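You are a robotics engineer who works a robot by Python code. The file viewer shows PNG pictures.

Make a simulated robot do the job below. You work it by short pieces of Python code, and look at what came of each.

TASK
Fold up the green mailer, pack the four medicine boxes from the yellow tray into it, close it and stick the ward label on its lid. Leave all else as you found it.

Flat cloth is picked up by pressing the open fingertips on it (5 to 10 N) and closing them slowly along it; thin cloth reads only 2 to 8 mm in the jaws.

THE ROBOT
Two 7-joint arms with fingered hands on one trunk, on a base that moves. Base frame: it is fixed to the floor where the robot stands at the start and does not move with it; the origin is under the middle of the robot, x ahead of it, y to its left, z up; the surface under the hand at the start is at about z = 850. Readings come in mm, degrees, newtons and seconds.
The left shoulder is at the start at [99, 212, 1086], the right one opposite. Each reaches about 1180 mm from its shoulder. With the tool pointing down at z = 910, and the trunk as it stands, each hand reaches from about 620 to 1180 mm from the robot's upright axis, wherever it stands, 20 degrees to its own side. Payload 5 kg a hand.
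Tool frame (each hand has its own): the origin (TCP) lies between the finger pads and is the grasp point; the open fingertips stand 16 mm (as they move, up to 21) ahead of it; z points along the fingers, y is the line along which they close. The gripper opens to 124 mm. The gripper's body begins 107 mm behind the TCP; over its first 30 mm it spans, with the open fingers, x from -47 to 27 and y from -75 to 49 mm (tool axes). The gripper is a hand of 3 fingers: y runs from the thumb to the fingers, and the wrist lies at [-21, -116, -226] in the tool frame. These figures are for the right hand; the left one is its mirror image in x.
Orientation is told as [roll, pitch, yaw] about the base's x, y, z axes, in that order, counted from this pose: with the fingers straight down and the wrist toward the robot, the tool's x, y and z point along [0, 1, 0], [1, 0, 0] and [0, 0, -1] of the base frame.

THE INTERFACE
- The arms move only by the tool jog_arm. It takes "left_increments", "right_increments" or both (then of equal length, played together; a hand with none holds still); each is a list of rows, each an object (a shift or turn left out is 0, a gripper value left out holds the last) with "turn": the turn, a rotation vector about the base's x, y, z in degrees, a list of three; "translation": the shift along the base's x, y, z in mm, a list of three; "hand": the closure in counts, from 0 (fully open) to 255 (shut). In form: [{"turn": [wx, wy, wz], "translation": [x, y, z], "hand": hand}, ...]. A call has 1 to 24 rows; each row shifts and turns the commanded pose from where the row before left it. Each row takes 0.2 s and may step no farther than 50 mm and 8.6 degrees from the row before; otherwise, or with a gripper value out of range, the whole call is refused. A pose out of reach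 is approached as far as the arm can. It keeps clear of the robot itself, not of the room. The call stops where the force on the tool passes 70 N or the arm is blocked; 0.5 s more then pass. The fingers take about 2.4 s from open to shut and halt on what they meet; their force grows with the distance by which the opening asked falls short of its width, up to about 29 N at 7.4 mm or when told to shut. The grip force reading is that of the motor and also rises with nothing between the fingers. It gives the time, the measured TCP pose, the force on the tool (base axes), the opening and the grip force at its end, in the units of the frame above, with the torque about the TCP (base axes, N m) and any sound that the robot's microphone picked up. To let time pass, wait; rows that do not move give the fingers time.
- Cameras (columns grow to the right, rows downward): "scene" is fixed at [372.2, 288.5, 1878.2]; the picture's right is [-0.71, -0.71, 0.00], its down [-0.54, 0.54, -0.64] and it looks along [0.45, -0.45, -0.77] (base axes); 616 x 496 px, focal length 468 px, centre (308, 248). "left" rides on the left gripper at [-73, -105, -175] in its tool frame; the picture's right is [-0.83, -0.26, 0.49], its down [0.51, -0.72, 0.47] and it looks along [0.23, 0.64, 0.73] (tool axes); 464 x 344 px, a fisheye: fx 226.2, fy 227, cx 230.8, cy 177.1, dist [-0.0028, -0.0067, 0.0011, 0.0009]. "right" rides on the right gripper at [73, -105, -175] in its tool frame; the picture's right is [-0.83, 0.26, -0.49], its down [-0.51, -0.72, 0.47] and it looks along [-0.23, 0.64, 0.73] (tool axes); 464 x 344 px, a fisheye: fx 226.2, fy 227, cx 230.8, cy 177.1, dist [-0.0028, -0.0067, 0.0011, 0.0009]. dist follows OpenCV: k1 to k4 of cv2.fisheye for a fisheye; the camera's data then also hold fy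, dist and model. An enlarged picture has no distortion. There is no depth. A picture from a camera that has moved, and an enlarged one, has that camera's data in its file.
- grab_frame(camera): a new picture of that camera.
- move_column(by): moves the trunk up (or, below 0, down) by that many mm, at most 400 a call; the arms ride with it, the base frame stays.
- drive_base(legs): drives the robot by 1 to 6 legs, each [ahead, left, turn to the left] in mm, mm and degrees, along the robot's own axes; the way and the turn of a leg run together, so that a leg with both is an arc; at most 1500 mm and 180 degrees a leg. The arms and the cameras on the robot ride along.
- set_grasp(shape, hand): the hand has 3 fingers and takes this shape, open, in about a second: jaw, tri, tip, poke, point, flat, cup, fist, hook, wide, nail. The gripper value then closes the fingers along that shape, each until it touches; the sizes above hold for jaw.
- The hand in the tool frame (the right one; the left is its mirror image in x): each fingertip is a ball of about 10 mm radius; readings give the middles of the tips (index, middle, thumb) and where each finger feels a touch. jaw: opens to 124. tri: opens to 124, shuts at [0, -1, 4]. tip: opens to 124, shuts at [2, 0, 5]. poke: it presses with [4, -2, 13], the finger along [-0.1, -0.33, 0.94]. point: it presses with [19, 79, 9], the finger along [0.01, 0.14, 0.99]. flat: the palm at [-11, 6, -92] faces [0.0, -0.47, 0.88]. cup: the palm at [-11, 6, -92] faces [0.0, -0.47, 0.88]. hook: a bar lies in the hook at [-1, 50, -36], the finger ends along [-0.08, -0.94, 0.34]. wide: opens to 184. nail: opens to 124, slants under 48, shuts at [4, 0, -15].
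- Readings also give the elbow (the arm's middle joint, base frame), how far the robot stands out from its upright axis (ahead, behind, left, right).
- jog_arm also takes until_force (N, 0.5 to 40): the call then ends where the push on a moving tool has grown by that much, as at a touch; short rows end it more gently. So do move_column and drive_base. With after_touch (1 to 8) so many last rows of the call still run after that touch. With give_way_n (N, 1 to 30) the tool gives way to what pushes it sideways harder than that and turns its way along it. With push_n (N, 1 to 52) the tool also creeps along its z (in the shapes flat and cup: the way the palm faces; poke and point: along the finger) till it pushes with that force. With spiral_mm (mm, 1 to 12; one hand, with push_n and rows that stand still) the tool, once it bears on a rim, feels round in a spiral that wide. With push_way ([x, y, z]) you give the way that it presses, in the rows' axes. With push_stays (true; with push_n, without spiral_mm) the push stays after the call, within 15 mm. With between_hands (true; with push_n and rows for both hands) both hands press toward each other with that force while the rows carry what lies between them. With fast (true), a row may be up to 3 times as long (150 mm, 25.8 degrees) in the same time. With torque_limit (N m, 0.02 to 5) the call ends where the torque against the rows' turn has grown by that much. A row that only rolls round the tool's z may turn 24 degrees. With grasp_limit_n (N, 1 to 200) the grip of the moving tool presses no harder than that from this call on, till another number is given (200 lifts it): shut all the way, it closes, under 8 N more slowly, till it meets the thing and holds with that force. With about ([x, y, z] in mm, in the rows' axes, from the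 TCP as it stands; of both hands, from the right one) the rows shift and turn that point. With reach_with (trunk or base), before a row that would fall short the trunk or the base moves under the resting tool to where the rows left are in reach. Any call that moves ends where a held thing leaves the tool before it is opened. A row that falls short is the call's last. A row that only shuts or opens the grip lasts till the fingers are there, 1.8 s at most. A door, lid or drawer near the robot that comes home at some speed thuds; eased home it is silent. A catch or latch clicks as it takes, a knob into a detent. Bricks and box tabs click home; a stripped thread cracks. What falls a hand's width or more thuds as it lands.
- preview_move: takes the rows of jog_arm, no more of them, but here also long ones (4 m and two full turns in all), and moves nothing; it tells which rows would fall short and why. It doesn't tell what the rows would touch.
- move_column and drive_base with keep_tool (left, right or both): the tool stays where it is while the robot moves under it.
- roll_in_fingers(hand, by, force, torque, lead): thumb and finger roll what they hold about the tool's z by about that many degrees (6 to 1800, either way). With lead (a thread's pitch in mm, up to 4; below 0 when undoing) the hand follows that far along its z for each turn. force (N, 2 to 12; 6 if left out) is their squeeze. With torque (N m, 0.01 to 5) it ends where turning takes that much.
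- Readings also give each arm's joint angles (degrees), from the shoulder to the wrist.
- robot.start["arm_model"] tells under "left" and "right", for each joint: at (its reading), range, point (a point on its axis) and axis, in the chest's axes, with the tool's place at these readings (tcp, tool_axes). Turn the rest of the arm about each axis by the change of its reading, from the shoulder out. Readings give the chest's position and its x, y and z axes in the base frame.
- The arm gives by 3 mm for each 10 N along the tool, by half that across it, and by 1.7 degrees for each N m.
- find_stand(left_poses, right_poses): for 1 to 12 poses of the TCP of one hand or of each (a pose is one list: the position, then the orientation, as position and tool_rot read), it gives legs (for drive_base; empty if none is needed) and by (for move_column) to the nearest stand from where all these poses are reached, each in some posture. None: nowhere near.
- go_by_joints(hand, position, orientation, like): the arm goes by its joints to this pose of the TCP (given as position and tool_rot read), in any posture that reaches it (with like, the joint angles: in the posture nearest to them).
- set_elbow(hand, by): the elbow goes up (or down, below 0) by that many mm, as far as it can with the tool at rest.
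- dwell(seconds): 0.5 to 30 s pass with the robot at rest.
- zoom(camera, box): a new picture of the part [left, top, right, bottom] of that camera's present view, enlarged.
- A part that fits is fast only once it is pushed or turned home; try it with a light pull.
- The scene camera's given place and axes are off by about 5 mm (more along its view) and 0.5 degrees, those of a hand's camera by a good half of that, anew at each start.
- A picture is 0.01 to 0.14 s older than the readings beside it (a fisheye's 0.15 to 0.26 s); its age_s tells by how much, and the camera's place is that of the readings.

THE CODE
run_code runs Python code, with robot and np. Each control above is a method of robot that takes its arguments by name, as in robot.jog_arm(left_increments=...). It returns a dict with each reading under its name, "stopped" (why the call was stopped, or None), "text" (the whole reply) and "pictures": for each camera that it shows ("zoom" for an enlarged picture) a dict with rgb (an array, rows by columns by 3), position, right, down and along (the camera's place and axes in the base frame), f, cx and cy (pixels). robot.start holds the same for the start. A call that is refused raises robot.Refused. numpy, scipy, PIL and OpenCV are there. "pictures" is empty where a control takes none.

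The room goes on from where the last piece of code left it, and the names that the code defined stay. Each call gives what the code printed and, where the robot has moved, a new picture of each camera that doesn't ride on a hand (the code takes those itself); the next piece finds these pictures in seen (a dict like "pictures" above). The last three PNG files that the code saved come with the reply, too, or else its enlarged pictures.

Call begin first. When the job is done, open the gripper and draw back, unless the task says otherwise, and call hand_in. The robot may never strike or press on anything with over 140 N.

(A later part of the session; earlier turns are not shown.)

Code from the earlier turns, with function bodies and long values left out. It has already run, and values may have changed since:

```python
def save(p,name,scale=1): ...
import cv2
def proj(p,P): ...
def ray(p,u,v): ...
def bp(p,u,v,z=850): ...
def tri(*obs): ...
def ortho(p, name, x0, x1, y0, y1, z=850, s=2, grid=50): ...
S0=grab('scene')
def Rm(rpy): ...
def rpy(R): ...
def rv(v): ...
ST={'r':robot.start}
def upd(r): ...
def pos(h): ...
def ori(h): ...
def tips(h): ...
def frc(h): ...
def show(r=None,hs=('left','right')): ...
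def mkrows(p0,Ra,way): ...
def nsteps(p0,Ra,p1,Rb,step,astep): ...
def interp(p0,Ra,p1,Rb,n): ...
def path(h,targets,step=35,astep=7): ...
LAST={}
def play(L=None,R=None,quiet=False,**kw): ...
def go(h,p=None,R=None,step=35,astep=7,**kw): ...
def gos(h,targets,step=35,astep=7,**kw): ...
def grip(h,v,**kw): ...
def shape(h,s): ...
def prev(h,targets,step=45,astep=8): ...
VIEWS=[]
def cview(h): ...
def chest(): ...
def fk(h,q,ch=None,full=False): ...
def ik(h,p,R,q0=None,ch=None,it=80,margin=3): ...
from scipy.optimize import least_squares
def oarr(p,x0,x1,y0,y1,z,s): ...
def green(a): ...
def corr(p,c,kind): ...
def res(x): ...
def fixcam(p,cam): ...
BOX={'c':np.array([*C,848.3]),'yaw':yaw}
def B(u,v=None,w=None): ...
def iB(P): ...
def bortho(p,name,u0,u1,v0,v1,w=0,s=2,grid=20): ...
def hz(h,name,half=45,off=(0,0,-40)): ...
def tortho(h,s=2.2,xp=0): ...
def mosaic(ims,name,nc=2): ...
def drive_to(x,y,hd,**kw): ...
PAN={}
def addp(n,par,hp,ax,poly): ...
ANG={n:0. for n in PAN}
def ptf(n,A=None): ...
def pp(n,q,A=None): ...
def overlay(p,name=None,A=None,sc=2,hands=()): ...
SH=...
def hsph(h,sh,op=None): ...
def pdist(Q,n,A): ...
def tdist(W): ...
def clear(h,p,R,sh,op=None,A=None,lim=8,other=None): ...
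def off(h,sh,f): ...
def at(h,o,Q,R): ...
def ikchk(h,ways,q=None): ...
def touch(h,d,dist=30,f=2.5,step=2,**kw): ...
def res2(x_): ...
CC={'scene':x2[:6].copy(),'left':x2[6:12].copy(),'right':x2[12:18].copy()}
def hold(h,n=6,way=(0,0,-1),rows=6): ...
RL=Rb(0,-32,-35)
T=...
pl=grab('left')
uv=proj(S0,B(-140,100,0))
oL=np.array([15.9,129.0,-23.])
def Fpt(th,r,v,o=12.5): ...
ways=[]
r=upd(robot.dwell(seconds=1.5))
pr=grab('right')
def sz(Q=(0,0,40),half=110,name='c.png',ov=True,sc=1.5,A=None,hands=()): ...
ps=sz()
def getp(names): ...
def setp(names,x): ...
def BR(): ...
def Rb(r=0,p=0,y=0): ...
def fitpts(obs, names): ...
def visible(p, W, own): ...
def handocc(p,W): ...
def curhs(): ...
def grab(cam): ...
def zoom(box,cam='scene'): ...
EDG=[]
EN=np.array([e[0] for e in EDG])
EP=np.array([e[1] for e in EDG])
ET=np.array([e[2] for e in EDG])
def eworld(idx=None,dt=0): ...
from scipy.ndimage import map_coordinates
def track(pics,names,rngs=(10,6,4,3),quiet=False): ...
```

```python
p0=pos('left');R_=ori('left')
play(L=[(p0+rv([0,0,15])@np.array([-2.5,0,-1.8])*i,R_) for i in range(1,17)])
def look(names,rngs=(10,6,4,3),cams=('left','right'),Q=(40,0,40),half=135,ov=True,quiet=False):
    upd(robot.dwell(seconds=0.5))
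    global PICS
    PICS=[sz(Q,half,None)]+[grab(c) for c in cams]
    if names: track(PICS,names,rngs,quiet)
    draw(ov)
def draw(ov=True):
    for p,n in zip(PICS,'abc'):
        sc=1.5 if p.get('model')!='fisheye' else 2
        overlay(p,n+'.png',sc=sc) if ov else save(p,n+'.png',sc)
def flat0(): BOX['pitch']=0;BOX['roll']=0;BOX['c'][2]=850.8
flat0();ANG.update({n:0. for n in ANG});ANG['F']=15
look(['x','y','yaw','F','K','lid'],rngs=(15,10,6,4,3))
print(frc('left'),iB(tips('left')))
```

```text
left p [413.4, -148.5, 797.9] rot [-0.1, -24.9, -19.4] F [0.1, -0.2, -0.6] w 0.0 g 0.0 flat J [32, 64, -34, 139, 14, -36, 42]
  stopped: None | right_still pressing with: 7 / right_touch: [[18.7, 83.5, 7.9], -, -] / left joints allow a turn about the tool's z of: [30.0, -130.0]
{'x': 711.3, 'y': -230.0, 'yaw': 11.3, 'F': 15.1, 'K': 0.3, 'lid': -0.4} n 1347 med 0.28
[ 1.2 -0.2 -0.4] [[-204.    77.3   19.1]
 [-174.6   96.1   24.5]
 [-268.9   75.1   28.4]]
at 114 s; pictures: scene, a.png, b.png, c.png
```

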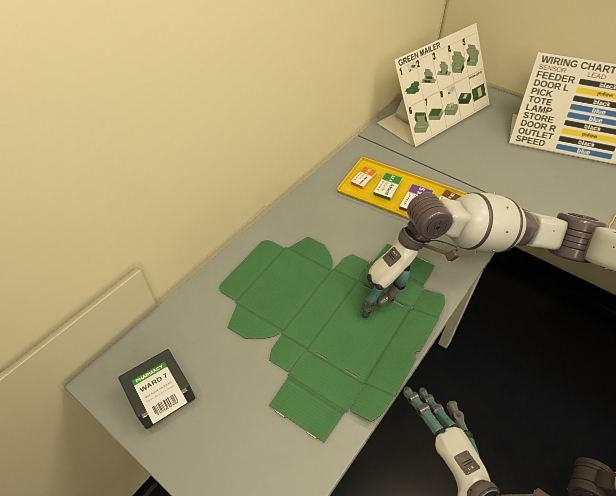

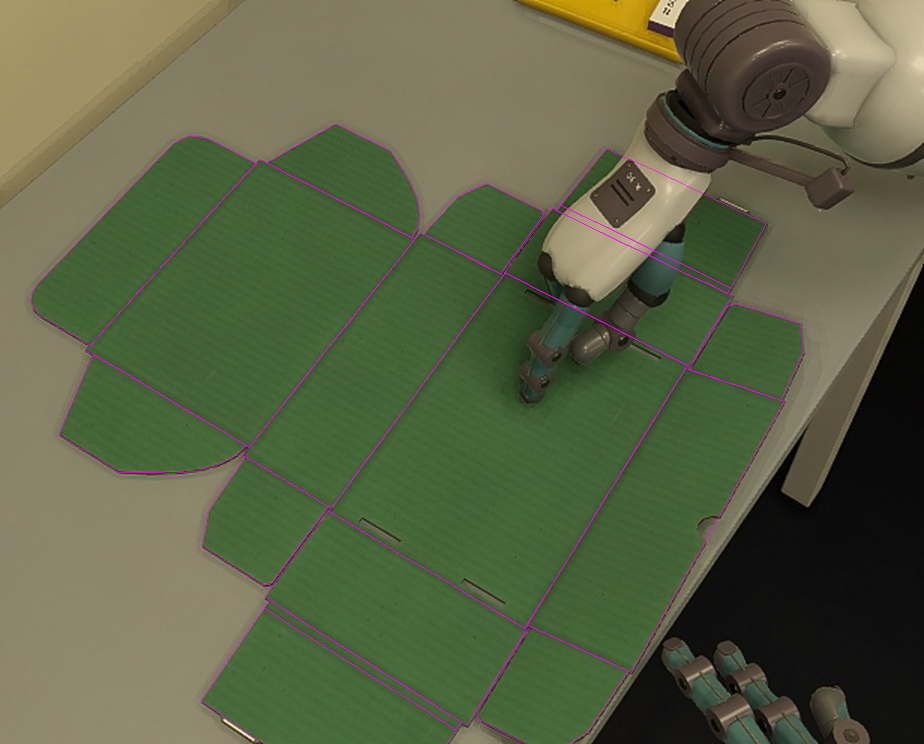

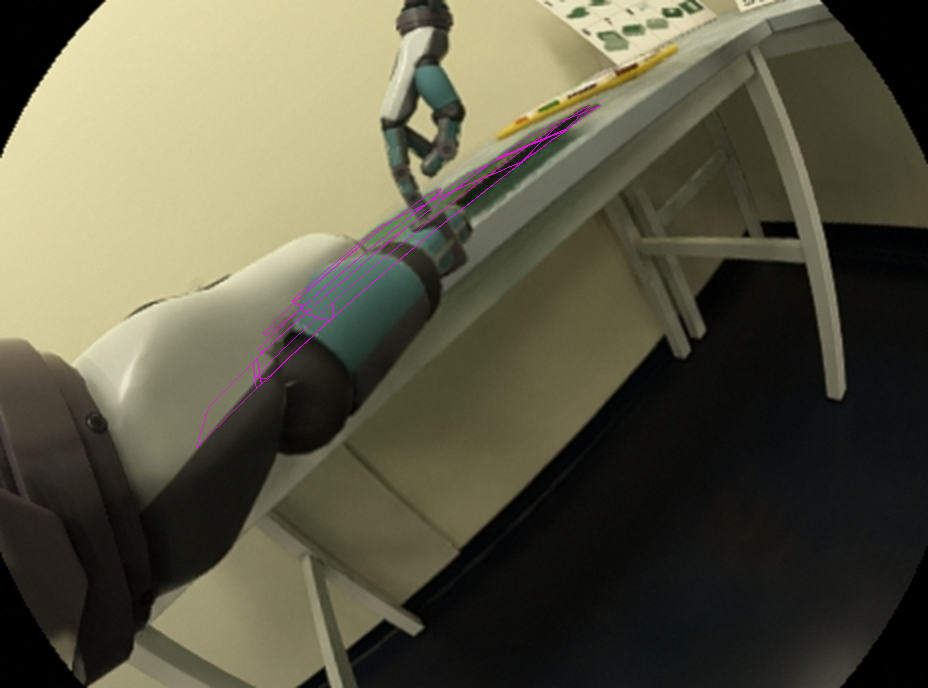

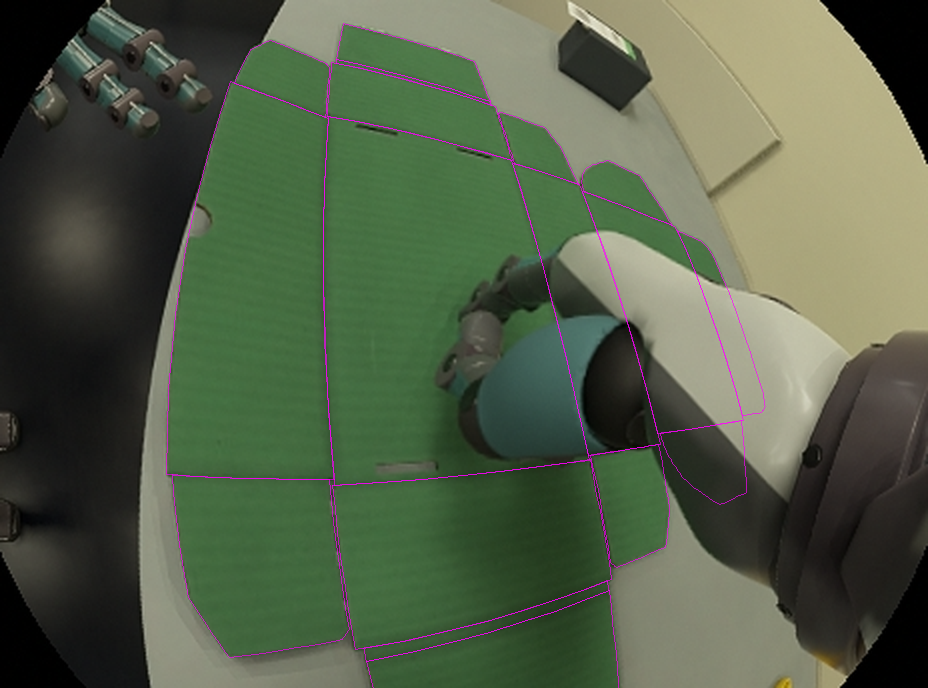

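```python
go('left',*at('left',oL,(-120,200,150),Rb(0,-15,-45)),quiet=True)
shape('left','nail');r=grip('left',165);print(r['left_fingertips'])
oT=np.array([-3,-31,-15.])
RN=Rb(0,-5,-80)
T=[at('left',oT,(0,305,100),RN),at('left',oT,(0,303,25),RN)]
prev('left',T);ikchk('left',T)
print(clear('left',*at('left',oT,(0,300,11),RN),'nail',other=('right',pos('right'),ori('right'),'point',None)))
gos('left',T)
r=touch('left',(0,0,-1),f=2);print(iB(tips('left')))
def tch(h):
    t=ST['r'].get(h+'_touch') if h+'_touch' in LAST.get('r',{}) else None
    return None if t is None else [None if a is None else iB(pos(h)+ori(h)@np.array(a)).round(1) for a in t]
print(tch('left'))
sz((0,280,10),35,'a.png',hands=['left']);overlay(grab('left'),'b.png',hands=['left'])
```

```text
left p [446.2, -4.1, 942.9] rot [0.3, -15.1, -33.7] F [0.5, 0.3, 1.4] w 120.2 g 0.1 nail J [63, 83, -39, 127, 90, -37, -11]
  stopped: None | right_still pressing with: 7 / right_touch: [[18.4, 84.5, 7.3], -, -]
[[-0.4, 73.4, 1.8], [12.7, -4.2, -53.9], [-8.8, -65.9, 5.1]]
left p [446.4, -4.0, 942.9] rot [0.2, -15.1, -33.7] F [0.0, 0.4, -0.1] w 43.3 g 0.1 nail J [63, 83, -39, 127, 90, -37, -11]
  stopped: None | left_mean force: [0.1, -0.04, 0.15] / right_mean force: [-0.08, -1.77, 7.16] / right_still pressing with: 7 / right_touch: [[18.1, 85.1, 7.0], -, -] / left joints allow a turn about the tool's z of: [180.0, -150.0]
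[[-2.4, 31.8, -14.5], [13.6, -5.0, -56.5], [-3.1, -33.4, -15.7]]
every row is in reach
left fingertips at the last pose, as now bent (base frame): [[675.0, 10.0, 883.0], [675.0, 52.0, 922.0], [651.0, 69.0, 879.0]]
[ 95  44 -51  74 103 -83 -60] 0.0 0.0
[ 90  44 -52  72 102 -79 -64] 0.0 0.0
{'IL:thT': 5.1, 'IL:ix3': 7.5, 'IL:ixT': 4.8, 'table:th2': 5.2, 'table:th3': 3.4, 'table:thT': 1.6, 'table:ixT': 6.8}
left p [667.0, 38.5, 865.1] rot [0.0, -5.0, -68.7] F [0.4, 0.2, 0.2] w 43.2 g 0.1 nail J [88, 42, -47, 73, 99, -81, -64]
  stopped: None | right_still pressing with: 7 / right_touch: [[18.1, 84.7, 7.7], -, -] / left joints allow a turn about the tool's z of: [110.0, -220.0]
left p [666.3, 37.2, 846.4] rot [0.0, -5.0, -68.6] F [-0.1, -0.5, 0.2] w 43.3 g 0.1 nail J [87, 42, -47, 72, 99, -80, -65]
  stopped: stopped in row 12 (left hand): the force on the tool changed by as much as was asked; the commanded pose now lies on the row's line, as far along as the tool got | right_still pressing with: 7 / right_touch: [[18.0, 85.0, 6.5], -, -] / left joints allow a turn about the tool's z of: [110.0, -220.0] / stopped in row 12 (left hand): the force on the tool changed by as much as was asked; the commanded pose now lies on the row's line, as far along as the tool got
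[[ 10.9 241.   13.8]
 [ 19.2 281.3  51.3]
 [  0.  303.5   9.5]]
None
at 125 s; pictures: scene, a.png, b.png
```

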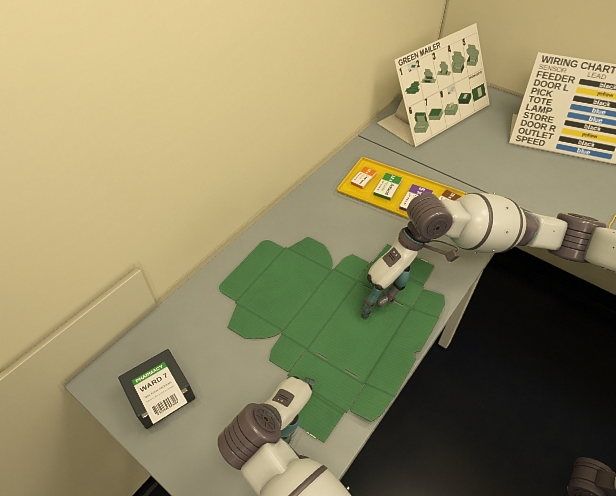

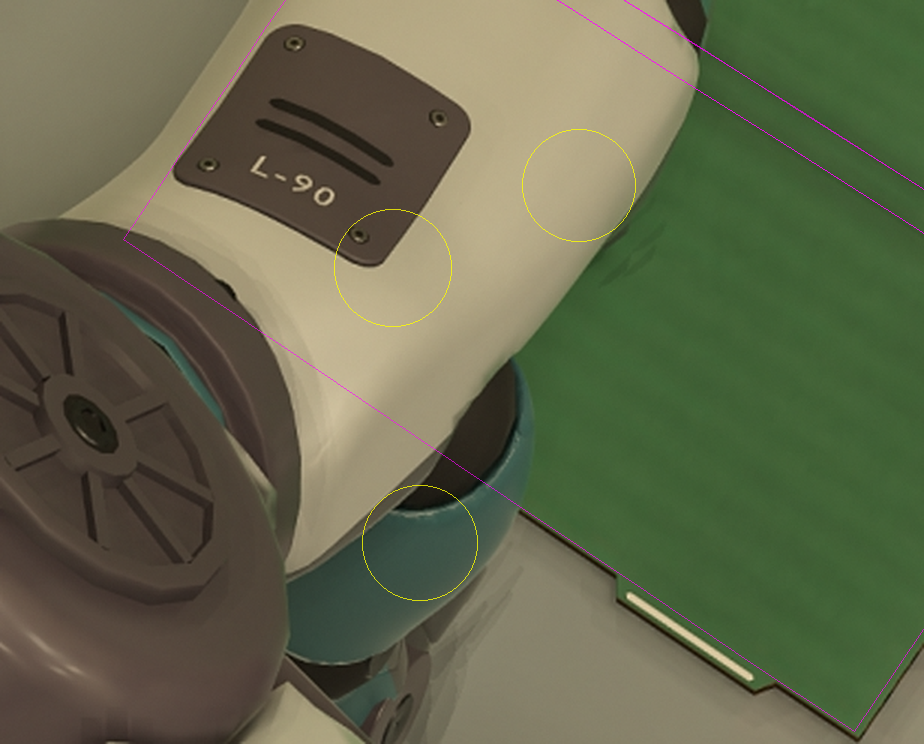

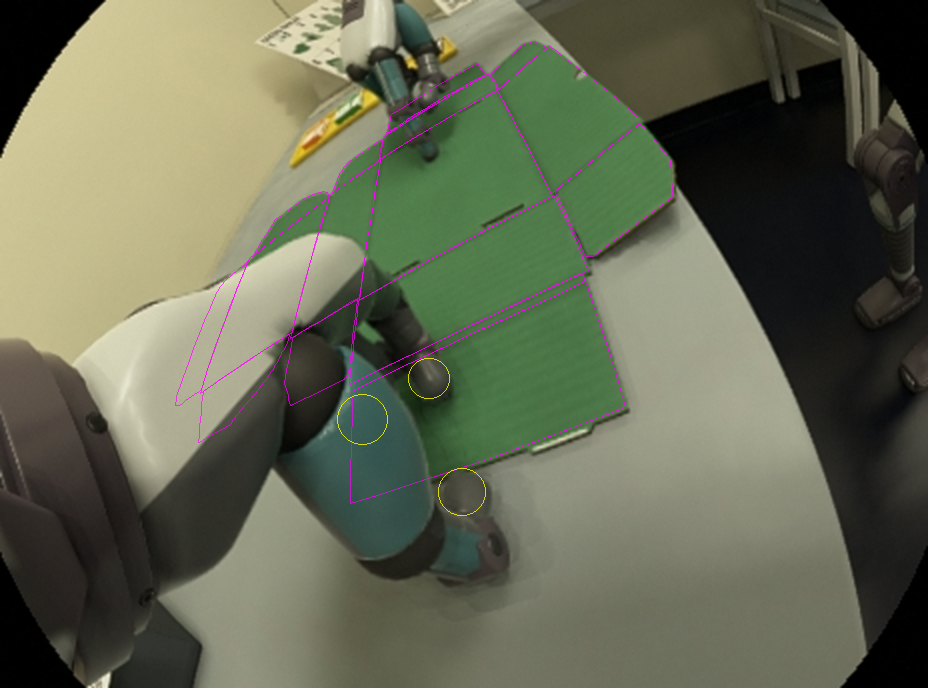

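```python
def jog(h,rows,**kw):
    rr=[{'translation':[float(a) for a in (rv([0,0,BOX['yaw']])@np.array(d,float))]} for d in rows]
    r=upd(robot.jog_arm(**{h+'_increments':rr},**kw));LAST['r']=r
    F=np.array(r.get(h+'_mean force',r[h+'_ft_force']))@rv([0,0,BOX['yaw']])
    print(iB(pos(h)),'F',F,'tch',tch(h),r['stopped'] or '');return r
Z3=[(0,0,0)]*3
jog('left',Z3*2,push_n=2.5,push_way=[0,0,-1])
for i in range(4):
    jog('left',[(0,-2,0)]*2+Z3,push_n=2.5,push_way=[0,0,-1]);print('   thumb',iB(tips('left'))[2])
def hzoom(cam,Q,half=35,name='a.png',ov=False):
    p=grab(cam);uv=proj(p,B(Q));z=zoom([max(0,uv[0]-half),max(0,uv[1]-half*.75),min(464,uv[0]+half),min(344,uv[1]+half*.75)],cam)
    overlay(z,name) if ov else save(z,name,2)
    return z
hzoom('left',(0,290,3));
```

```text
[  8.  270.7  -4.6] F [0.3 0.  2.5] tch [None, None, array([  0.7, 303.6,  -1.1])] 
[  8.5 268.4  -4.6] F [-0.1  0.7  2.6] tch [None, None, array([ -0.3, 302.4,  -0.9])] 
   thumb [ -1.3 302.1   8.3]
[  6.4 263.   -2.9] F [-0.6  0.6  2.6] tch [None, None, array([ -1.6, 295.5,   0.2])] 
   thumb [ -2.3 294.9  10.3]
[  8.  260.6  -3.9] F [0.1 4.7 3.9] tch [None, None, array([ -5.2, 288.3,  -0.4])] 
   thumb [ -0.8 293.7   8.8]
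[  7.5 256.7  -3.9] F [-0.2  5.5  2. ] tch [None, None, array([ -5.5, 284.9,  -0.6])] 
   thumb [ -1.3 289.8   8.8]
at 131 s; pictures: scene, a.png
```

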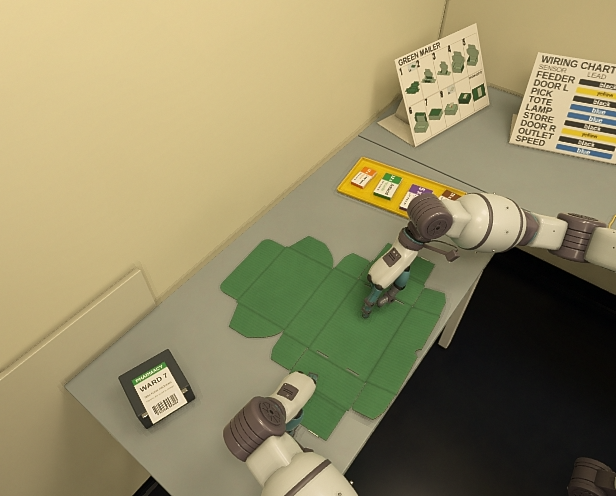

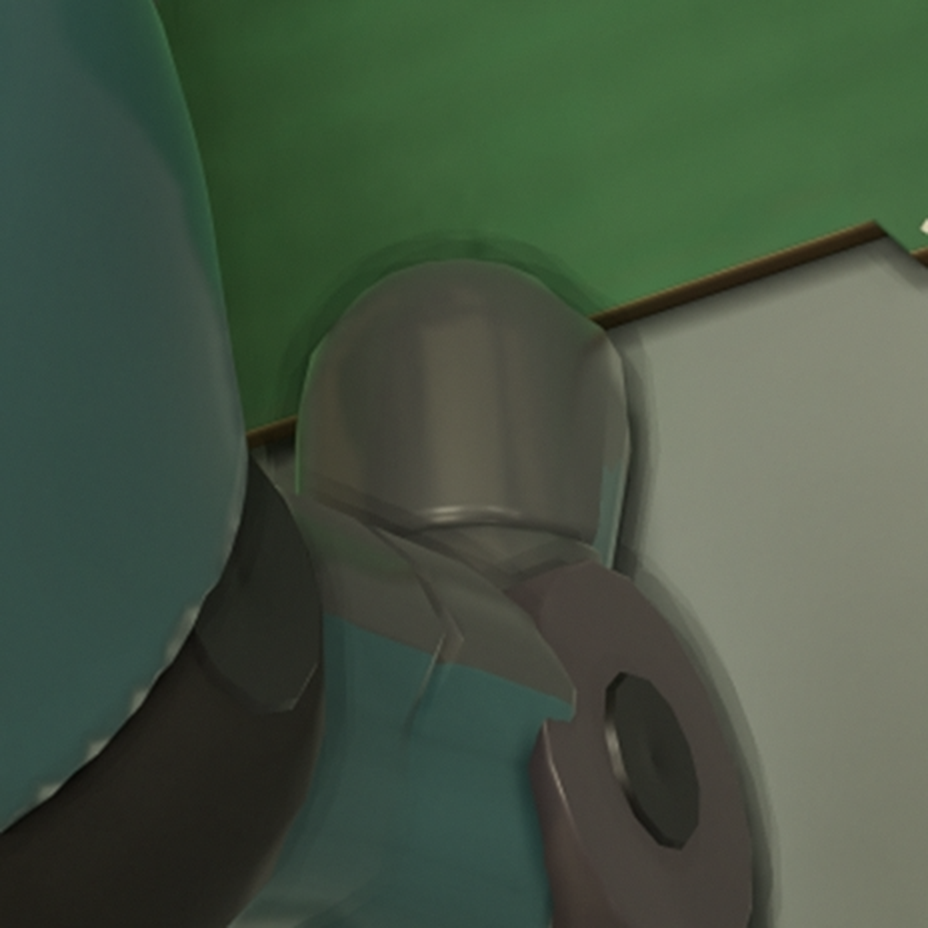

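```python
jog('left',[(0,0,1),(0,0,2),(0,0,2)]+Z3)
jog('left',[(0,-.2,3),(0,-.3,4),(0,-.4,4)]+Z3)
z=hzoom('left',(0,283,15),70);
pl=grab('left');track([pl,grab('right')],['x','y','yaw','SL','IL']);overlay(pl,'b.png')
```

```text
[  7.8 257.    0.9] F [-0.5  4.5 -0.3] tch [None, None, array([ -7.4, 281.6,   4.6])] 
[  7.9 255.2  11. ] F [-1.1  4.  -0. ] tch [None, None, array([ -6.3, 279.1,  15.8])] 
{'x': 711.8, 'y': -236.1, 'yaw': 11.6, 'SL': 4.8, 'IL': 2.4} n 858 med 0.28
at 134 s; pictures: scene, a.png, b.png
```

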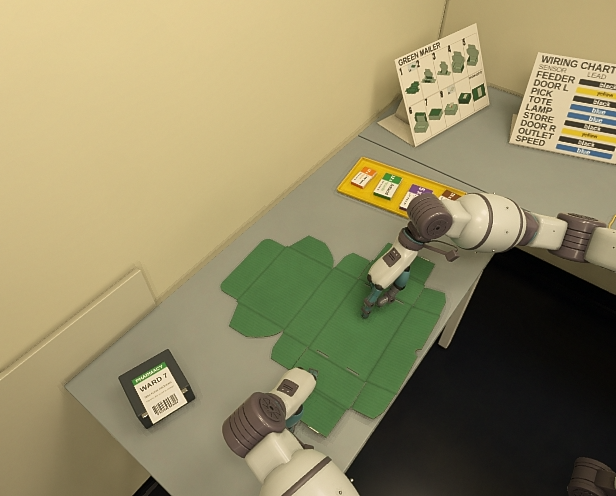

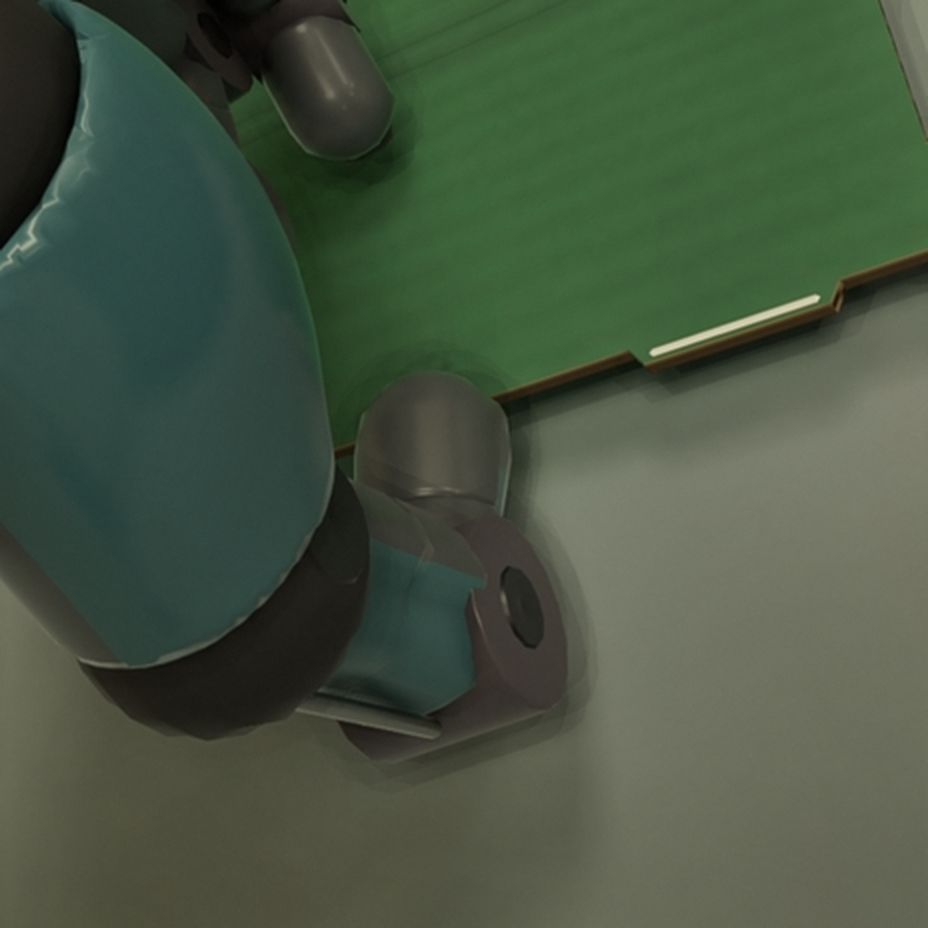

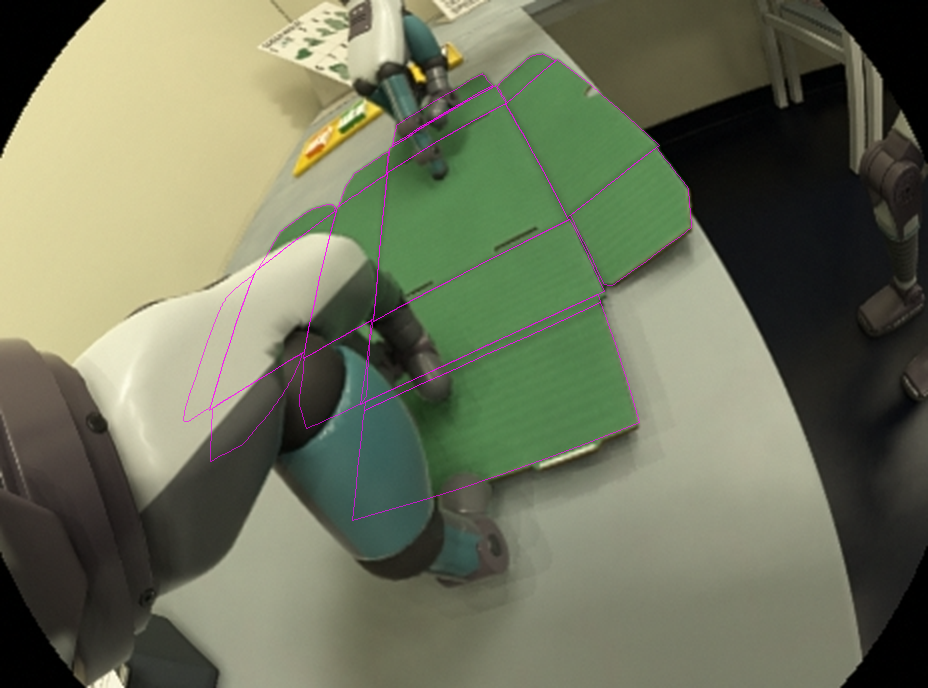

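```python
jog('left',[(0,.5,-4),(0,.5,-4),(0,.3,-3),(0,1,-2),(0,4,0),(0,6,2),(0,5,10),(0,5,30),(0,0,30)])
ANG['SL']=0;ANG['IL']=0
jog('right',[(0,0,10),(0,0,25),(0,0,25)])
shape('right','jaw')
def Rh(yaw,roll=0,pitch=0): return Rb(0,0,yaw)@rv([0,roll,0])@rv([pitch,0,0])   # roll about tool y, pitch about tool x
for ro in(15,-15): print(ro,iB(B(0,0,0)+Rh(55,ro)@np.array([-21,-116,-226])))
for yw,ro,u in((55,0,-28),(55,15,-28),(55,-15,-28),(70,-20,-10),(70,20,-10),(60,-20,-20)):
    w=at('right',(0,0,4),(u,0,10),Rh(yw,ro));print(yw,ro,u,clear('right',*w,'jaw',A={'K':115,'lid':3},lim=15),ik('right',*w)[0])
```

```text
[  9.6 283.7  71.5] F [0.5 0.6 0.7] tch None 
[ -19.7 -106.1   74.6] F [-0.1 -0.3  1.2] tch None 
right p [713.7, -343.7, 925.7] rot [0.1, 7.8, 70.3] F [-1.0, 0.0, 0.7] w 113.3 g 0.1 jaw J [87, 34, -44, 96, 68, -87, -10]
  stopped: None | 
[[9.0, 71.0, 3.1], [-14.9, 59.5, 5.3], [2.7, -63.7, 5.1]]
15 [  -2.  -140.2  212.9]
-15 [-97.8 -73.1 223.7]
55 0 -28 {'base:th3': 11.5, 'base:thT': 1.5, 'base:ix3': 8.2, 'base:ixT': 0.5, 'base:md2': 15.0, 'base:md3': 7.2, 'base:mdT': -0.5, 'F:th3': 13.2, 'F:thT': 4.9, 'K:md1': 8.6, 'K:md2': 8.6, 'lid:md1': 1.5, 'lid:md2': 8.8, 'lid:palm': -2.1, 'lid:collar': -3.6, 'lid:wrist': -8.2, 'T:collar': -4.2, 'T:wrist': -40.1, 'DR:collar': 12.4, 'DR:wrist': -1.5, 'table:th3': 13.5, 'table:thT': 3.5, 'table:ix3': 10.2, 'table:ixT': 2.5, 'table:md3': 9.2, 'table:mdT': 1.5} [ 88.4  33.2 -59.1  98.4  63.5 -67.6   2.5]
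55 15 -28 {'base:th3': 11.6, 'base:thT': 1.4, 'base:ix3': 10.3, 'base:ixT': 2.8, 'base:md2': 10.3, 'base:md3': 2.9, 'base:mdT': -4.6, 'F:th3': 14.4, 'F:thT': 5.1, 'K:md1': -1.5, 'K:md2': 1.9, 'lid:ix1': 4.4, 'lid:md1': -12.0, 'lid:md2': 6.7, 'lid:palm': -17.0, 'lid:collar': -33.0, 'lid:wrist': -37.2, 'T:collar': -15.2, 'T:wrist': -38.9, 'DR:collar': -28.8, 'DR:wrist': -35.9, 'table:th3': 13.6, 'table:thT': 3.4, 'table:ix3': 12.3, 'table:ixT': 4.8, 'table:md2': 12.3, 'table:md3': 4.9, 'table:mdT': -2.6} [ 87.   32.  -54.9  90.4  78.4 -68.4  -2.3]
55 -15 -28 {'base:th3': 10.6, 'base:thT': 1.4, 'base:ix2': 13.1, 'base:ix3': 5.6, 'base:ixT': -1.8, 'base:md3': 11.2, 'base:mdT': 3.7, 'F:th3': 11.4, 'F:thT': 4.6, 'T:wrist': 4.6, 'table:th3': 12.6, 'table:thT': 3.4, 'table:ix3': 7.6, 'table:ixT': 0.2, 'table:md3': 13.2, 'table:mdT': 5.7} [ 88.7  33.1 -62.8 105.1  47.  -69.6   6.5]
70 -20 -10 {'base:th3': 10.1, 'base:thT': 1.4, 'base:ix2': 12.0, 'base:ix3': 4.7, 'base:ixT': -2.6, 'base:md3': 12.3, 'base:mdT': 5.0, 'lid:wrist': 14.0, 'T:wrist': -12.5, 'table:th3': 12.1, 'table:thT': 3.4, 'table:ix2': 14.0, 'table:ix3': 6.7, 'table:ixT': -0.6, 'table:md3': 14.3, 'table:mdT': 7.0} [ 87.   32.8 -59.6 102.1  53.3 -65.2 -14.6]
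70 20 -10 {'base:th3': 11.4, 'base:thT': 1.4, 'base:ix3': 10.8, 'base:ixT': 3.6, 'base:md2': 8.6, 'base:md3': 1.4, 'base:mdT': -5.9, 'K:md1': -9.4, 'K:md2': -3.0, 'K:palm': 14.9, 'lid:th1': -10.5, 'lid:ix1': -11.3, 'lid:md1': -8.6, 'lid:md2': 8.2, 'lid:palm': -20.0, 'lid:collar': -3.6, 'lid:wrist': 0.0, 'lid:cam': -10.2, 'T:wrist': 5.1, 'T:cam': -7.6, 'DR:collar': 4.9, 'DR:wrist': -5.7, 'DR:cam': 0.4, 'table:th3': 13.4, 'table:thT': 3.4, 'table:ix3': 12.8, 'table:ixT': 5.6, 'table:md2': 10.6, 'table:md3': 3.4, 'table:mdT': -3.9} [ 91.6  27.  -56.7  75.7  93.4 -75.6 -23.4]
60 -20 -20 {'base:th3': 10.1, 'base:thT': 1.4, 'base:ix2': 12.0, 'base:ix3': 4.7, 'base:ixT': -2.6, 'base:md3': 12.3, 'base:mdT': 5.0, 'F:thT': 14.9, 'T:wrist': 8.7, 'table:th3': 12.1, 'table:thT': 3.4, 'table:ix2': 14.0, 'table:ix3': 6.7, 'table:ixT': -0.6, 'table:md3': 14.3, 'table:mdT': 7.0} [ 87.8  32.8 -62.2 105.3  45.  -68.4  -0.1]
at 138 s; pictures: scene
```

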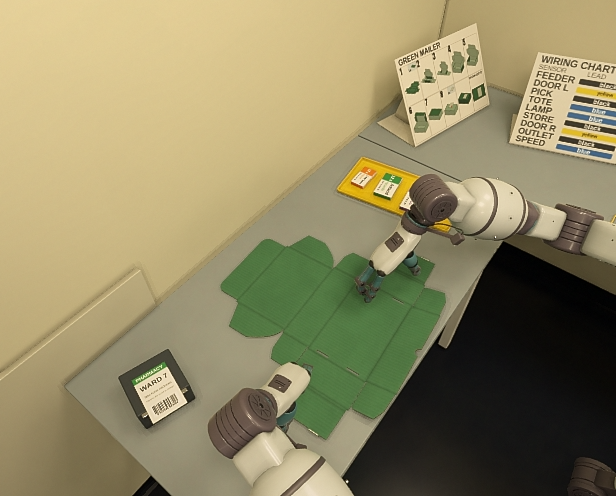

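```python
grip('right',0)
RHo=Rh(55,-22)
gos('right',[at('right',(4,0,3),(-25,0,60),RHo),at('right',(4,0,3),(-25,0,22),RHo)])
r=touch('right',(0,0,-1),f=3);print(tch('right'))
jog('right',Z3*3,push_n=18,push_way=[0,0,-1]);print(iB(tips('right')))
jog('right',Z3*2);print(iB(tips('right')));show()
look(['x','y','yaw','F'])
```

```text
right p [713.7, -343.6, 925.7] rot [0.1, 7.8, 70.2] F [-0.3, 0.2, 0.3] w 123.5 g 0.0 jaw J [87, 34, -44, 96, 68, -87, -10]
  stopped: None | left_mean force: [0.3, 0.16, 0.33] / right_mean force: [0.43, 0.16, 0.28] / right joints allow a turn about the tool's z of: [190.0, -160.0]
right p [691.1, -242.8, 878.6] rot [-22.2, 0.4, 67.0] F [-0.2, -1.5, 0.0] w 123.5 g 0.0 jaw J [83, 29, -55, 107, 37, -77, 0]
  stopped: None | right joints allow a turn about the tool's z of: [140.0, -190.0]
right p [689.8, -241.8, 868.3] rot [-22.1, 0.2, 66.9] F [0.3, 2.0, 1.3] w 121.5 g 0.1 jaw J [82, 29, -55, 107, 37, -76, 0]
  stopped: stopped in row 8 (right hand): the force on the tool changed by as much as was asked; the commanded pose now lies on the row's line, as far along as the tool got | right_touch: [[12.1, 75.3, 10.9], -, -] / right joints allow a turn about the tool's z of: [140.0, -190.0] / stopped in row 8 (right hand): the force on the tool changed by as much as was asked; the commanded pose now lies on the row's line, as far along as the tool got
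[array([14.3, 64.7,  2.6]), None, None]
[-21.9  -1.3  15. ] F [-3.  -2.3 14.6] tch [array([17.7, 69.3,  2.7]), None, array([-67.2, -67.3,   3.2])] 
[[ 14.3  61.5  10.7]
 [ 32.4  47.8  17.3]
 [-62.8 -61.2  12.7]]
[-20.7  -1.1  15.7] F [-2.6 -5.  19.2] tch [array([18.1, 69.8,  2.5]), None, array([-67.6, -66.2,   2.3])] 
[[ 14.8  62.3  11. ]
 [ 33.6  47.9  17.9]
 [-61.1 -59.6  13.4]]
left p [664.4, 42.6, 922.5] rot [0.0, -5.0, -68.5] F [0.2, -0.1, 0.3] w 43.3 g 0.3 nail J [91, 43, -46, 74, 100, -85, -60]
right p [691.7, -241.3, 866.5] rot [-22.3, -1.1, 66.6] F [-0.5, -3.0, 19.2] w 111.0 g 0.0 jaw J [81, 29, -55, 107, 36, -74, 1]
{'x': 712.1, 'y': -236.1, 'yaw': 11.5, 'F': 16.8} n 1167 med 0.29
at 148 s; pictures: scene, a.png, b.png, c.png
```

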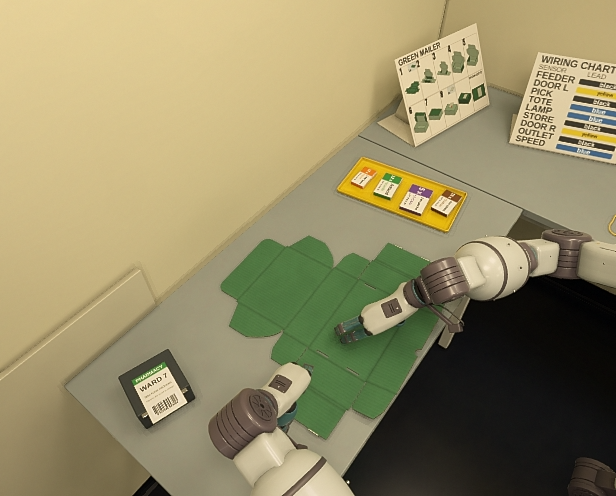

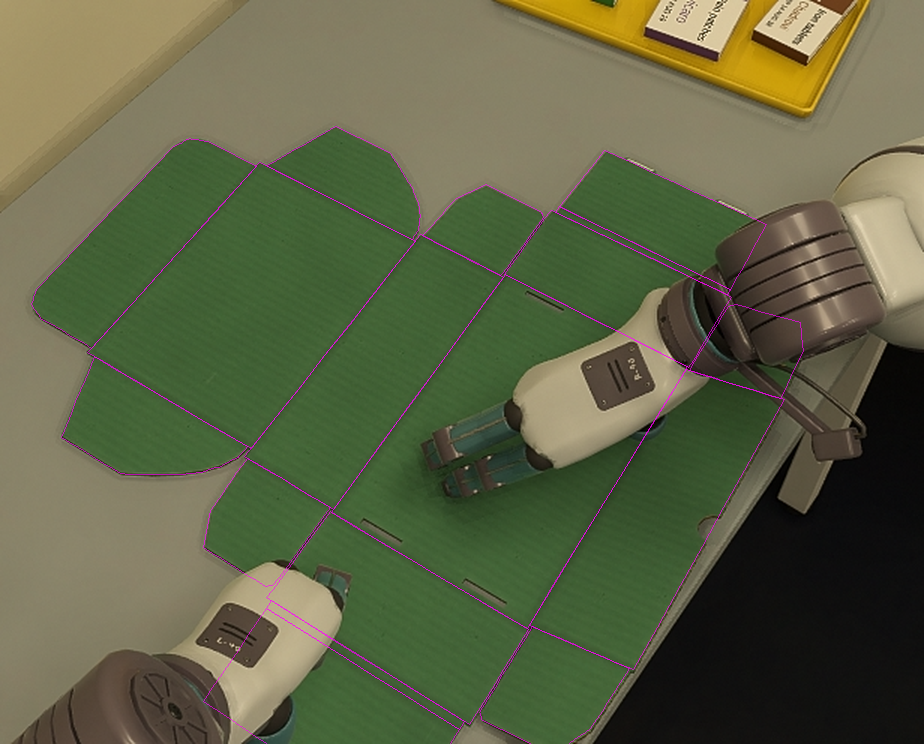

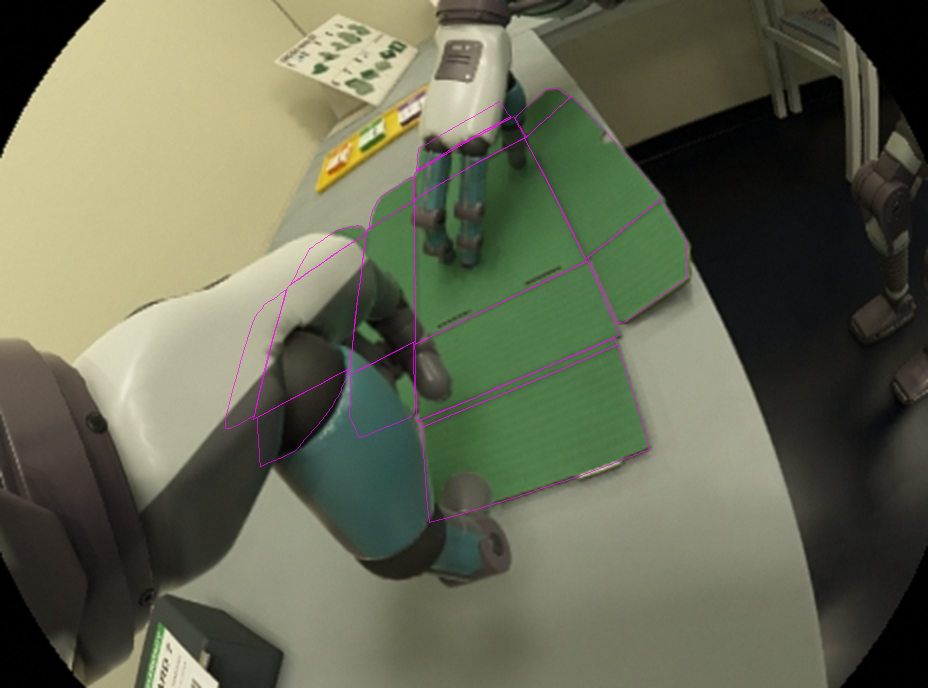

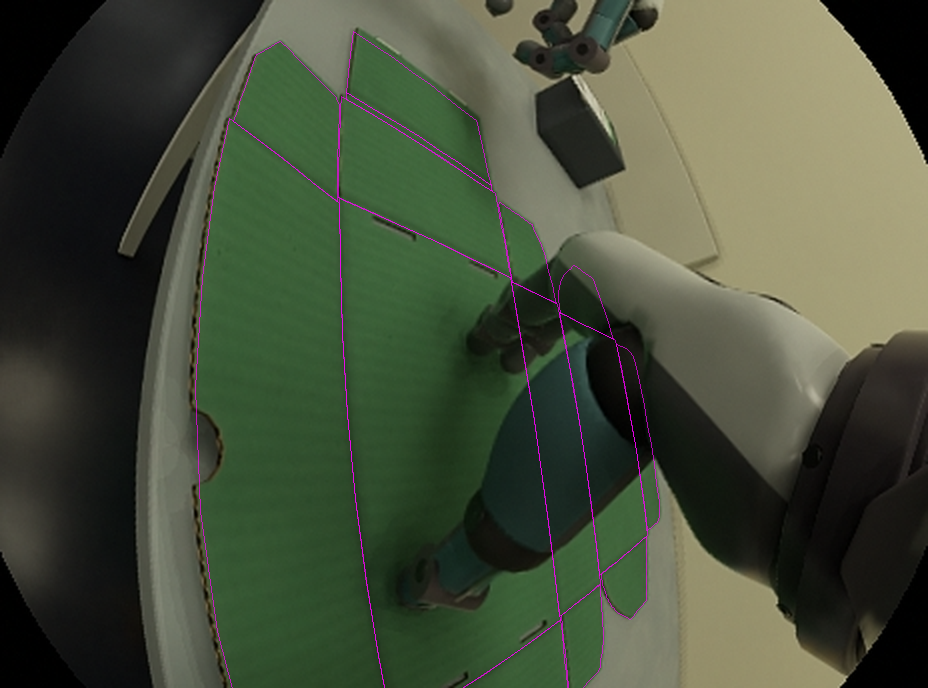

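```python
oT=np.array([-3,-32.5,-15.5])
RN=Rb(0,-5,-78)
def arcK(th):
    k=min(1,th/19);return {'K':th,'lid':11*k,'DL':12*k}
T=[at('left',oT,(150,280,120),RN),at('left',oT,(260,203,100),RN),at('left',oT,(260,200,20),RN)]
ikchk('left',T)
for th in(0,20,40,60):
    A=arcK(th);Rl=BR()@rv([0,-(th+A['lid'])*0.8,0])@BR().T@RN
    w=at('left',oT,pp('DL',(260,190,9),A),Rl);ikchk('left',[w]);print(clear('left',*w,'nail',A=A,lim=6))
gos('left',T)
touch('left',(0,0,-1),f=2)
jog('left',Z3*2,push_n=2.5,push_way=[0,0,-1])
for i in range(6):
    r=jog('left',[(0,-2.5,0)]+Z3,push_n=2.5,push_way=[0,0,-1])
    if (np.array(r['left_mean force'])@BR())[1]>3: break
print(iB(tips('left'))[2])
```

```text
[110  20 -50  28  94 -88 -77] 0.0 0.0
[116   6 -51   5  92 -83 -86] 80.5 1.7
[111   5 -51   5  92 -80 -89] 88.2 1.6
[106  10 -52  19  92 -78 -81] 91.3 1.7
{'lid:ix3': 5.5, 'DL:thT': -2.0, 'DL:ix3': 5.1, 'DL:ixT': 2.5, 'table:th2': 2.8, 'table:th3': 1.0, 'table:thT': -0.8, 'table:ixT': 4.5}
[102  17 -43  40  87 -66 -85] 0.0 0.0
{'DL:thT': -1.7}
[ 93  29 -42  69  83 -55 -78] 0.0 0.0
{'DL:thT': -1.7}
[ 84  37 -40  89  78 -42 -78] 0.0 0.0
{'DL:thT': -1.7}
left p [837.0, 27.6, 956.6] rot [-0.1, -5.2, -66.7] F [0.1, -0.1, 0.1] w 43.3 g 0.0 nail J [115, 12, -46, 10, 89, -89, -86]
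  stopped: None | left hand out of reach, approached as far as the arm can: row 6 (row 6: the arm is stretched; short by 13.0 mm and 0.0 degrees) / right_touch: [[12.5, 73.8, 11.5], -, [5.5, -80.8, 10.9]] / left joints allow a turn about the tool's z of: [0.0, -180.0]
[174.7 234.4  69.5] F [ 0.2  0.1 -0.3] tch None 
[174.2 230.4  66. ] F [-0.2 -0.2 -0.4] tch None 
[173.9 228.4  60.9] F [ 0.3 -0.4 -0.1] tch None 
[174.9 225.1  55.6] F [-0.  -0.   0.2] tch None 
[174.3 222.5  54. ] F [ 0.1 -0.2 -0.3] tch None 
[174.3 219.9  48.2] F [-0.3 -0.1 -0.2] tch None 
[174.1 216.3  44.3] F [-0.1  0.1  0.1] tch None 
[164.4 249.7  58.6]
at 167 s; pictures: scene
```

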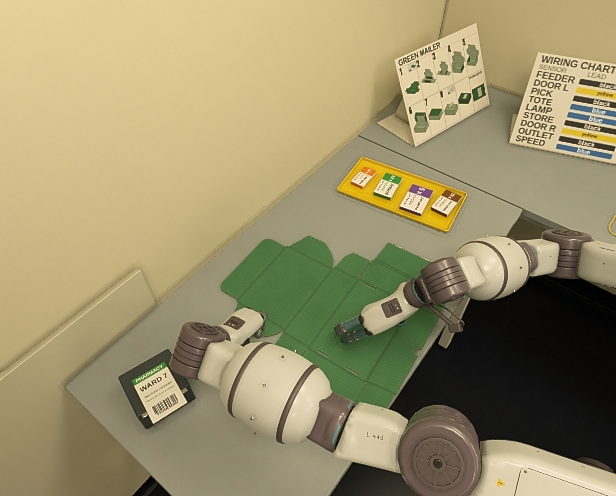

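```python
_play=play
def play(L=None,R=None,quiet=False,ok=False,**kw):
    rows={}
    if L: rows['left']=mkrows(pos('left'),ori('left'),L)
    if R: rows['right']=mkrows(pos('right'),ori('right'),R)
    n=max(len(v) for v in rows.values())
    for v in rows.values(): v+= [{'translation':[0,0,0]}]*(n-len(v))
    for i in range(0,n,24):
        r=upd(robot.jog_arm(**{h+'_increments':v[i:i+24] for h,v in rows.items()},**kw));LAST['r']=r
        bad='out of reach' in r['text'] or (r['stopped'] and 'until_force' not in kw)
        if r['stopped'] or bad: break
    if not quiet or bad: show(r,list(rows))
    if bad and not ok: raise RuntimeError('move fell short or stopped')
    return r
def show(r=None,hs=('left','right')):
    s=ST['r']
    for h in hs:
        print(h,'box',iB(pos(h)),'rot',rpy(rv([0,0,-BOX['yaw']])@ori(h)),'F',frc(h)@rv([0,0,BOX['yaw']]),'w',s[h+'_width'],'g',s[h+'_grasp_force'],s[h+'_shape'],'J',np.round(s[h+'_joint angles']).astype(int).tolist())
    if r is not None:
        ex=[l for l in r['text'].split('\n') if not any(l.startswith(k) for k in[a+b for a in('left','right') for b in('_position','_tool_rot','_ft','_wrist','_width','_grasp','_shape','_fingertips','_joint','_elbow',' joints allow','_mean','_touch')]+['trunk travel','robot x','stands out','chest ','clock'])]
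        if ex: print('   >',' / '.join(ex))
go('left',*at('left',oT,(60,260,130),RN))
jog('right',[(0,0,8),(0,0,20),(0,0,20)])
t=B(-660,-10,0);drive_to(t[0],t[1],12)
def recal():
    # after a drive: compare hand-camera fit with scene fit
    pl=[grab('left'),grab('right')];ps=sz(name=None,half=135);n=['x','y','yaw'];x0=getp(n)
    track([ps],n);a=getp(n);track(pl,n);print('hand - scene',getp(n)-a)
recal()
```

```text
left box [ 73.6 229.7 114.9] rot [  0.   -4.9 -78.3] F [-0.8 -1.2  0.6] w 43.3 g 0.0 nail J [99, 34, -48, 64, 96, -86, -58]
[-23.6  -1.9  52.1] F [ 0.3 -0.3  0. ] tch None 
left box [224.3 211.8 113. ] rot [ -0.1  -4.9 -80.7] F [-0.6  0.9 -0.3] w 43.3 g 0.0 nail J [99, 34, -48, 64, 96, -86, -58]
right box [117.5 -16.3  51. ] rot [-22.2   0.2  52.9] F [-0.6 -0.3 -0.3] w 121.3 g 0.0 jaw J [84, 29, -54, 108, 39, -79, 0]
[60.4, -376.4, 12.0] [124.9, -361.6, 1206.1] [947.0, 274.0, 549.0, 506.0]
{'x': 711.8, 'y': -236.4, 'yaw': 11.4} n 542 med 0.26
{'x': 712.9, 'y': -236.7, 'yaw': 11.8} n 751 med 0.3
hand - scene [ 1.2 -0.3  0.3]
at 174 s; pictures: scene, 201_zoom.png
```

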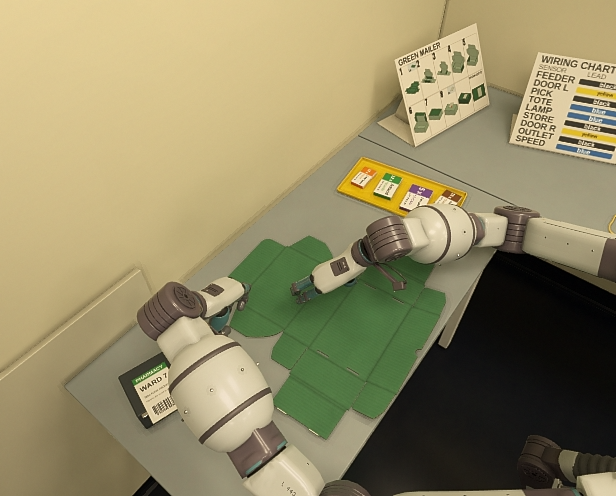

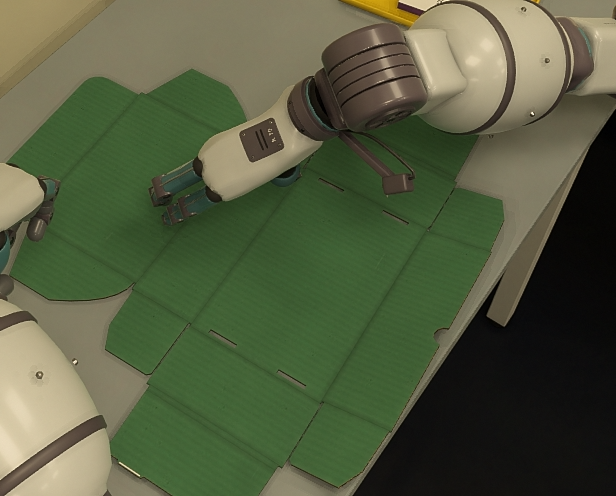

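```python
pv=corr(VIEWS[3],CC['right'],0)
b0=bp(pv,190/2,95/2,849);d=ray(pv,196/2,54/2);t=np.linalg.norm((b0-pv['position'])[:2])/np.linalg.norm(d[:2]);print(b0,pv['position']+d*t,iB(b0))
def sethold(h,Q,R,f=18,o=(4,0,3),above=60):
    o=np.array(o,float)*([-1,1,1] if h=='left' else 1)
    gos(h,[at(h,o,(Q[0],Q[1],above),R),at(h,o,(Q[0],Q[1],21),R)],quiet=True)
    touch(h,(0,0,-1),f=3)
    jog(h,Z3*3,push_n=f,push_way=[0,0,-1])
RHo=Rh(55,-22)
ikchk('right',[at('right',(4,0,3),(-25,0,20),RHo)])
sethold('right',(-25,0),RHo);show()
def armlow(h,q=None):
    q=ST['r'][h+'_joint angles'] if q is None else q
    pts=fk(h,q,full=True)[2];return iB(pts[[3,4,5]])
RN=Rb(0,-5,-75)
T=[at('left',oT,(260,203,100),RN),at('left',oT,(260,200,20),RN)]
ikchk('left',T);print(armlow('left',ik('left',*T[1])[0]))
```

```text
[967.8 153.  849. ] [965.5 154.3 918.8] [329.  329.4  -1.8]
[ 84  36 -65 126  35 -80  15] 0.0 0.0
[-23.5  -1.3  13.2] F [-1.6 -2.4 14.8] tch [array([14.4, 66.5,  2.1]), None, array([-65.3, -63.3,   1.8])] 
left box [221.8 209.6 115.7] rot [  0.   -4.8 -81.1] F [-0.  -0.2  0.5] w 43.3 g 0.1 nail J [99, 34, -48, 64, 96, -86, -58]
right box [-23.5  -1.3  13.2] rot [-22.   -1.3  55.1] F [ 0.2 -2.  19. ] w 123.7 g 0.0 jaw J [75, 33, -56, 126, 31, -82, 9]
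[101  28 -51  55  94 -79 -57] 0.0 0.0
[ 96  27 -51  52  93 -75 -61] 0.0 0.0
[[-174.5  397.   186.2]
 [ -29.1  386.3  184. ]
 [ 257.3  304.2  221.9]]
at 181 s; pictures: scene
```

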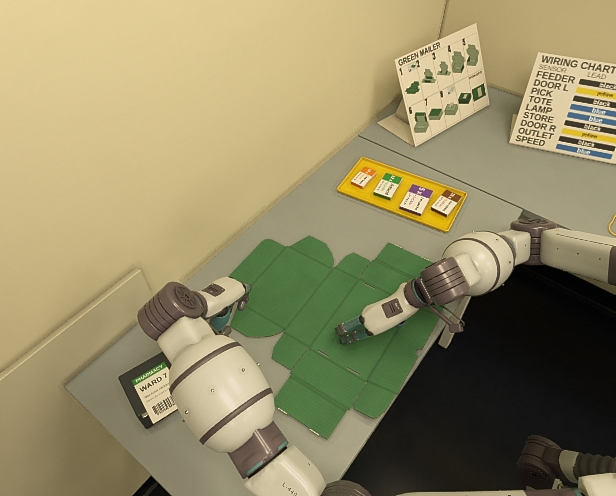

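```python
def nailin(h,Q,R,d=(0,-1,0),f=3,n=8):
    o=np.array([-3 if h=='left' else 3,-32.5,-15.5])
    gos(h,[at(h,o,(Q[0],Q[1],60),R),at(h,o,(Q[0],Q[1],18),R)],quiet=True)
    r=touch(h,(0,0,-1),f=2,dist=16)
    assert r['stopped']
    jog(h,Z3*2,push_n=2.5,push_way=[0,0,-1])
    for i in range(n):
        r=jog(h,[np.array(d)*2.2]+Z3,push_n=2.5,push_way=[0,0,-1])
        if -(np.array(r[h+'_mean force'])@BR())@np.array(d)>f: break
    print(iB(tips(h))[2])
go('left',*T[0])
nailin('left',(260,200),RN)
hzoom('left',(260,186,3),60);
```

```text
left box [272.5 173.2  86.6] rot [ -0.   -5.2 -74.9] F [-0.1 -0.6  0.6] w 43.3 g 0.2 nail J [100, 27, -48, 55, 92, -80, -57]
[270.1 167.7  -4.5] F [-0.  -0.5  2.4] tch [None, None, array([259.6, 199. ,  -1.6])] 
[271.8 165.3  -4.6] F [0.1 0.7 2.8] tch [None, None, array([260. , 198.2,  -1.3])] 
[271.3 163.1  -4.2] F [-0.2  0.3  2.5] tch [None, None, array([259.9, 193.7,  -0.2])] 
[272.  162.1  -4.2] F [0.2 1.  3.1] tch [None, None, array([260. , 194.3,  -0.7])] 
[272.  158.9  -4.2] F [0.2 0.8 2.4] tch [None, None, array([260.7, 191.9,  -1. ])] 
[271.  157.1  -3.7] F [0.6 2.2 2.7] tch [None, None, array([257.1, 186.1,  -0.5])] 
[272.  154.1  -4.3] F [0.7 2.9 2.5] tch [None, None, array([258.5, 183. ,  -0.8])] 
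[271.2 153.1  -3.7] F [1.4 3.3 2.5] tch [None, None, array([254.8, 178. ,   0.1])] 
[259.  185.4  10.9]
at 198 s; pictures: scene, a.png
```

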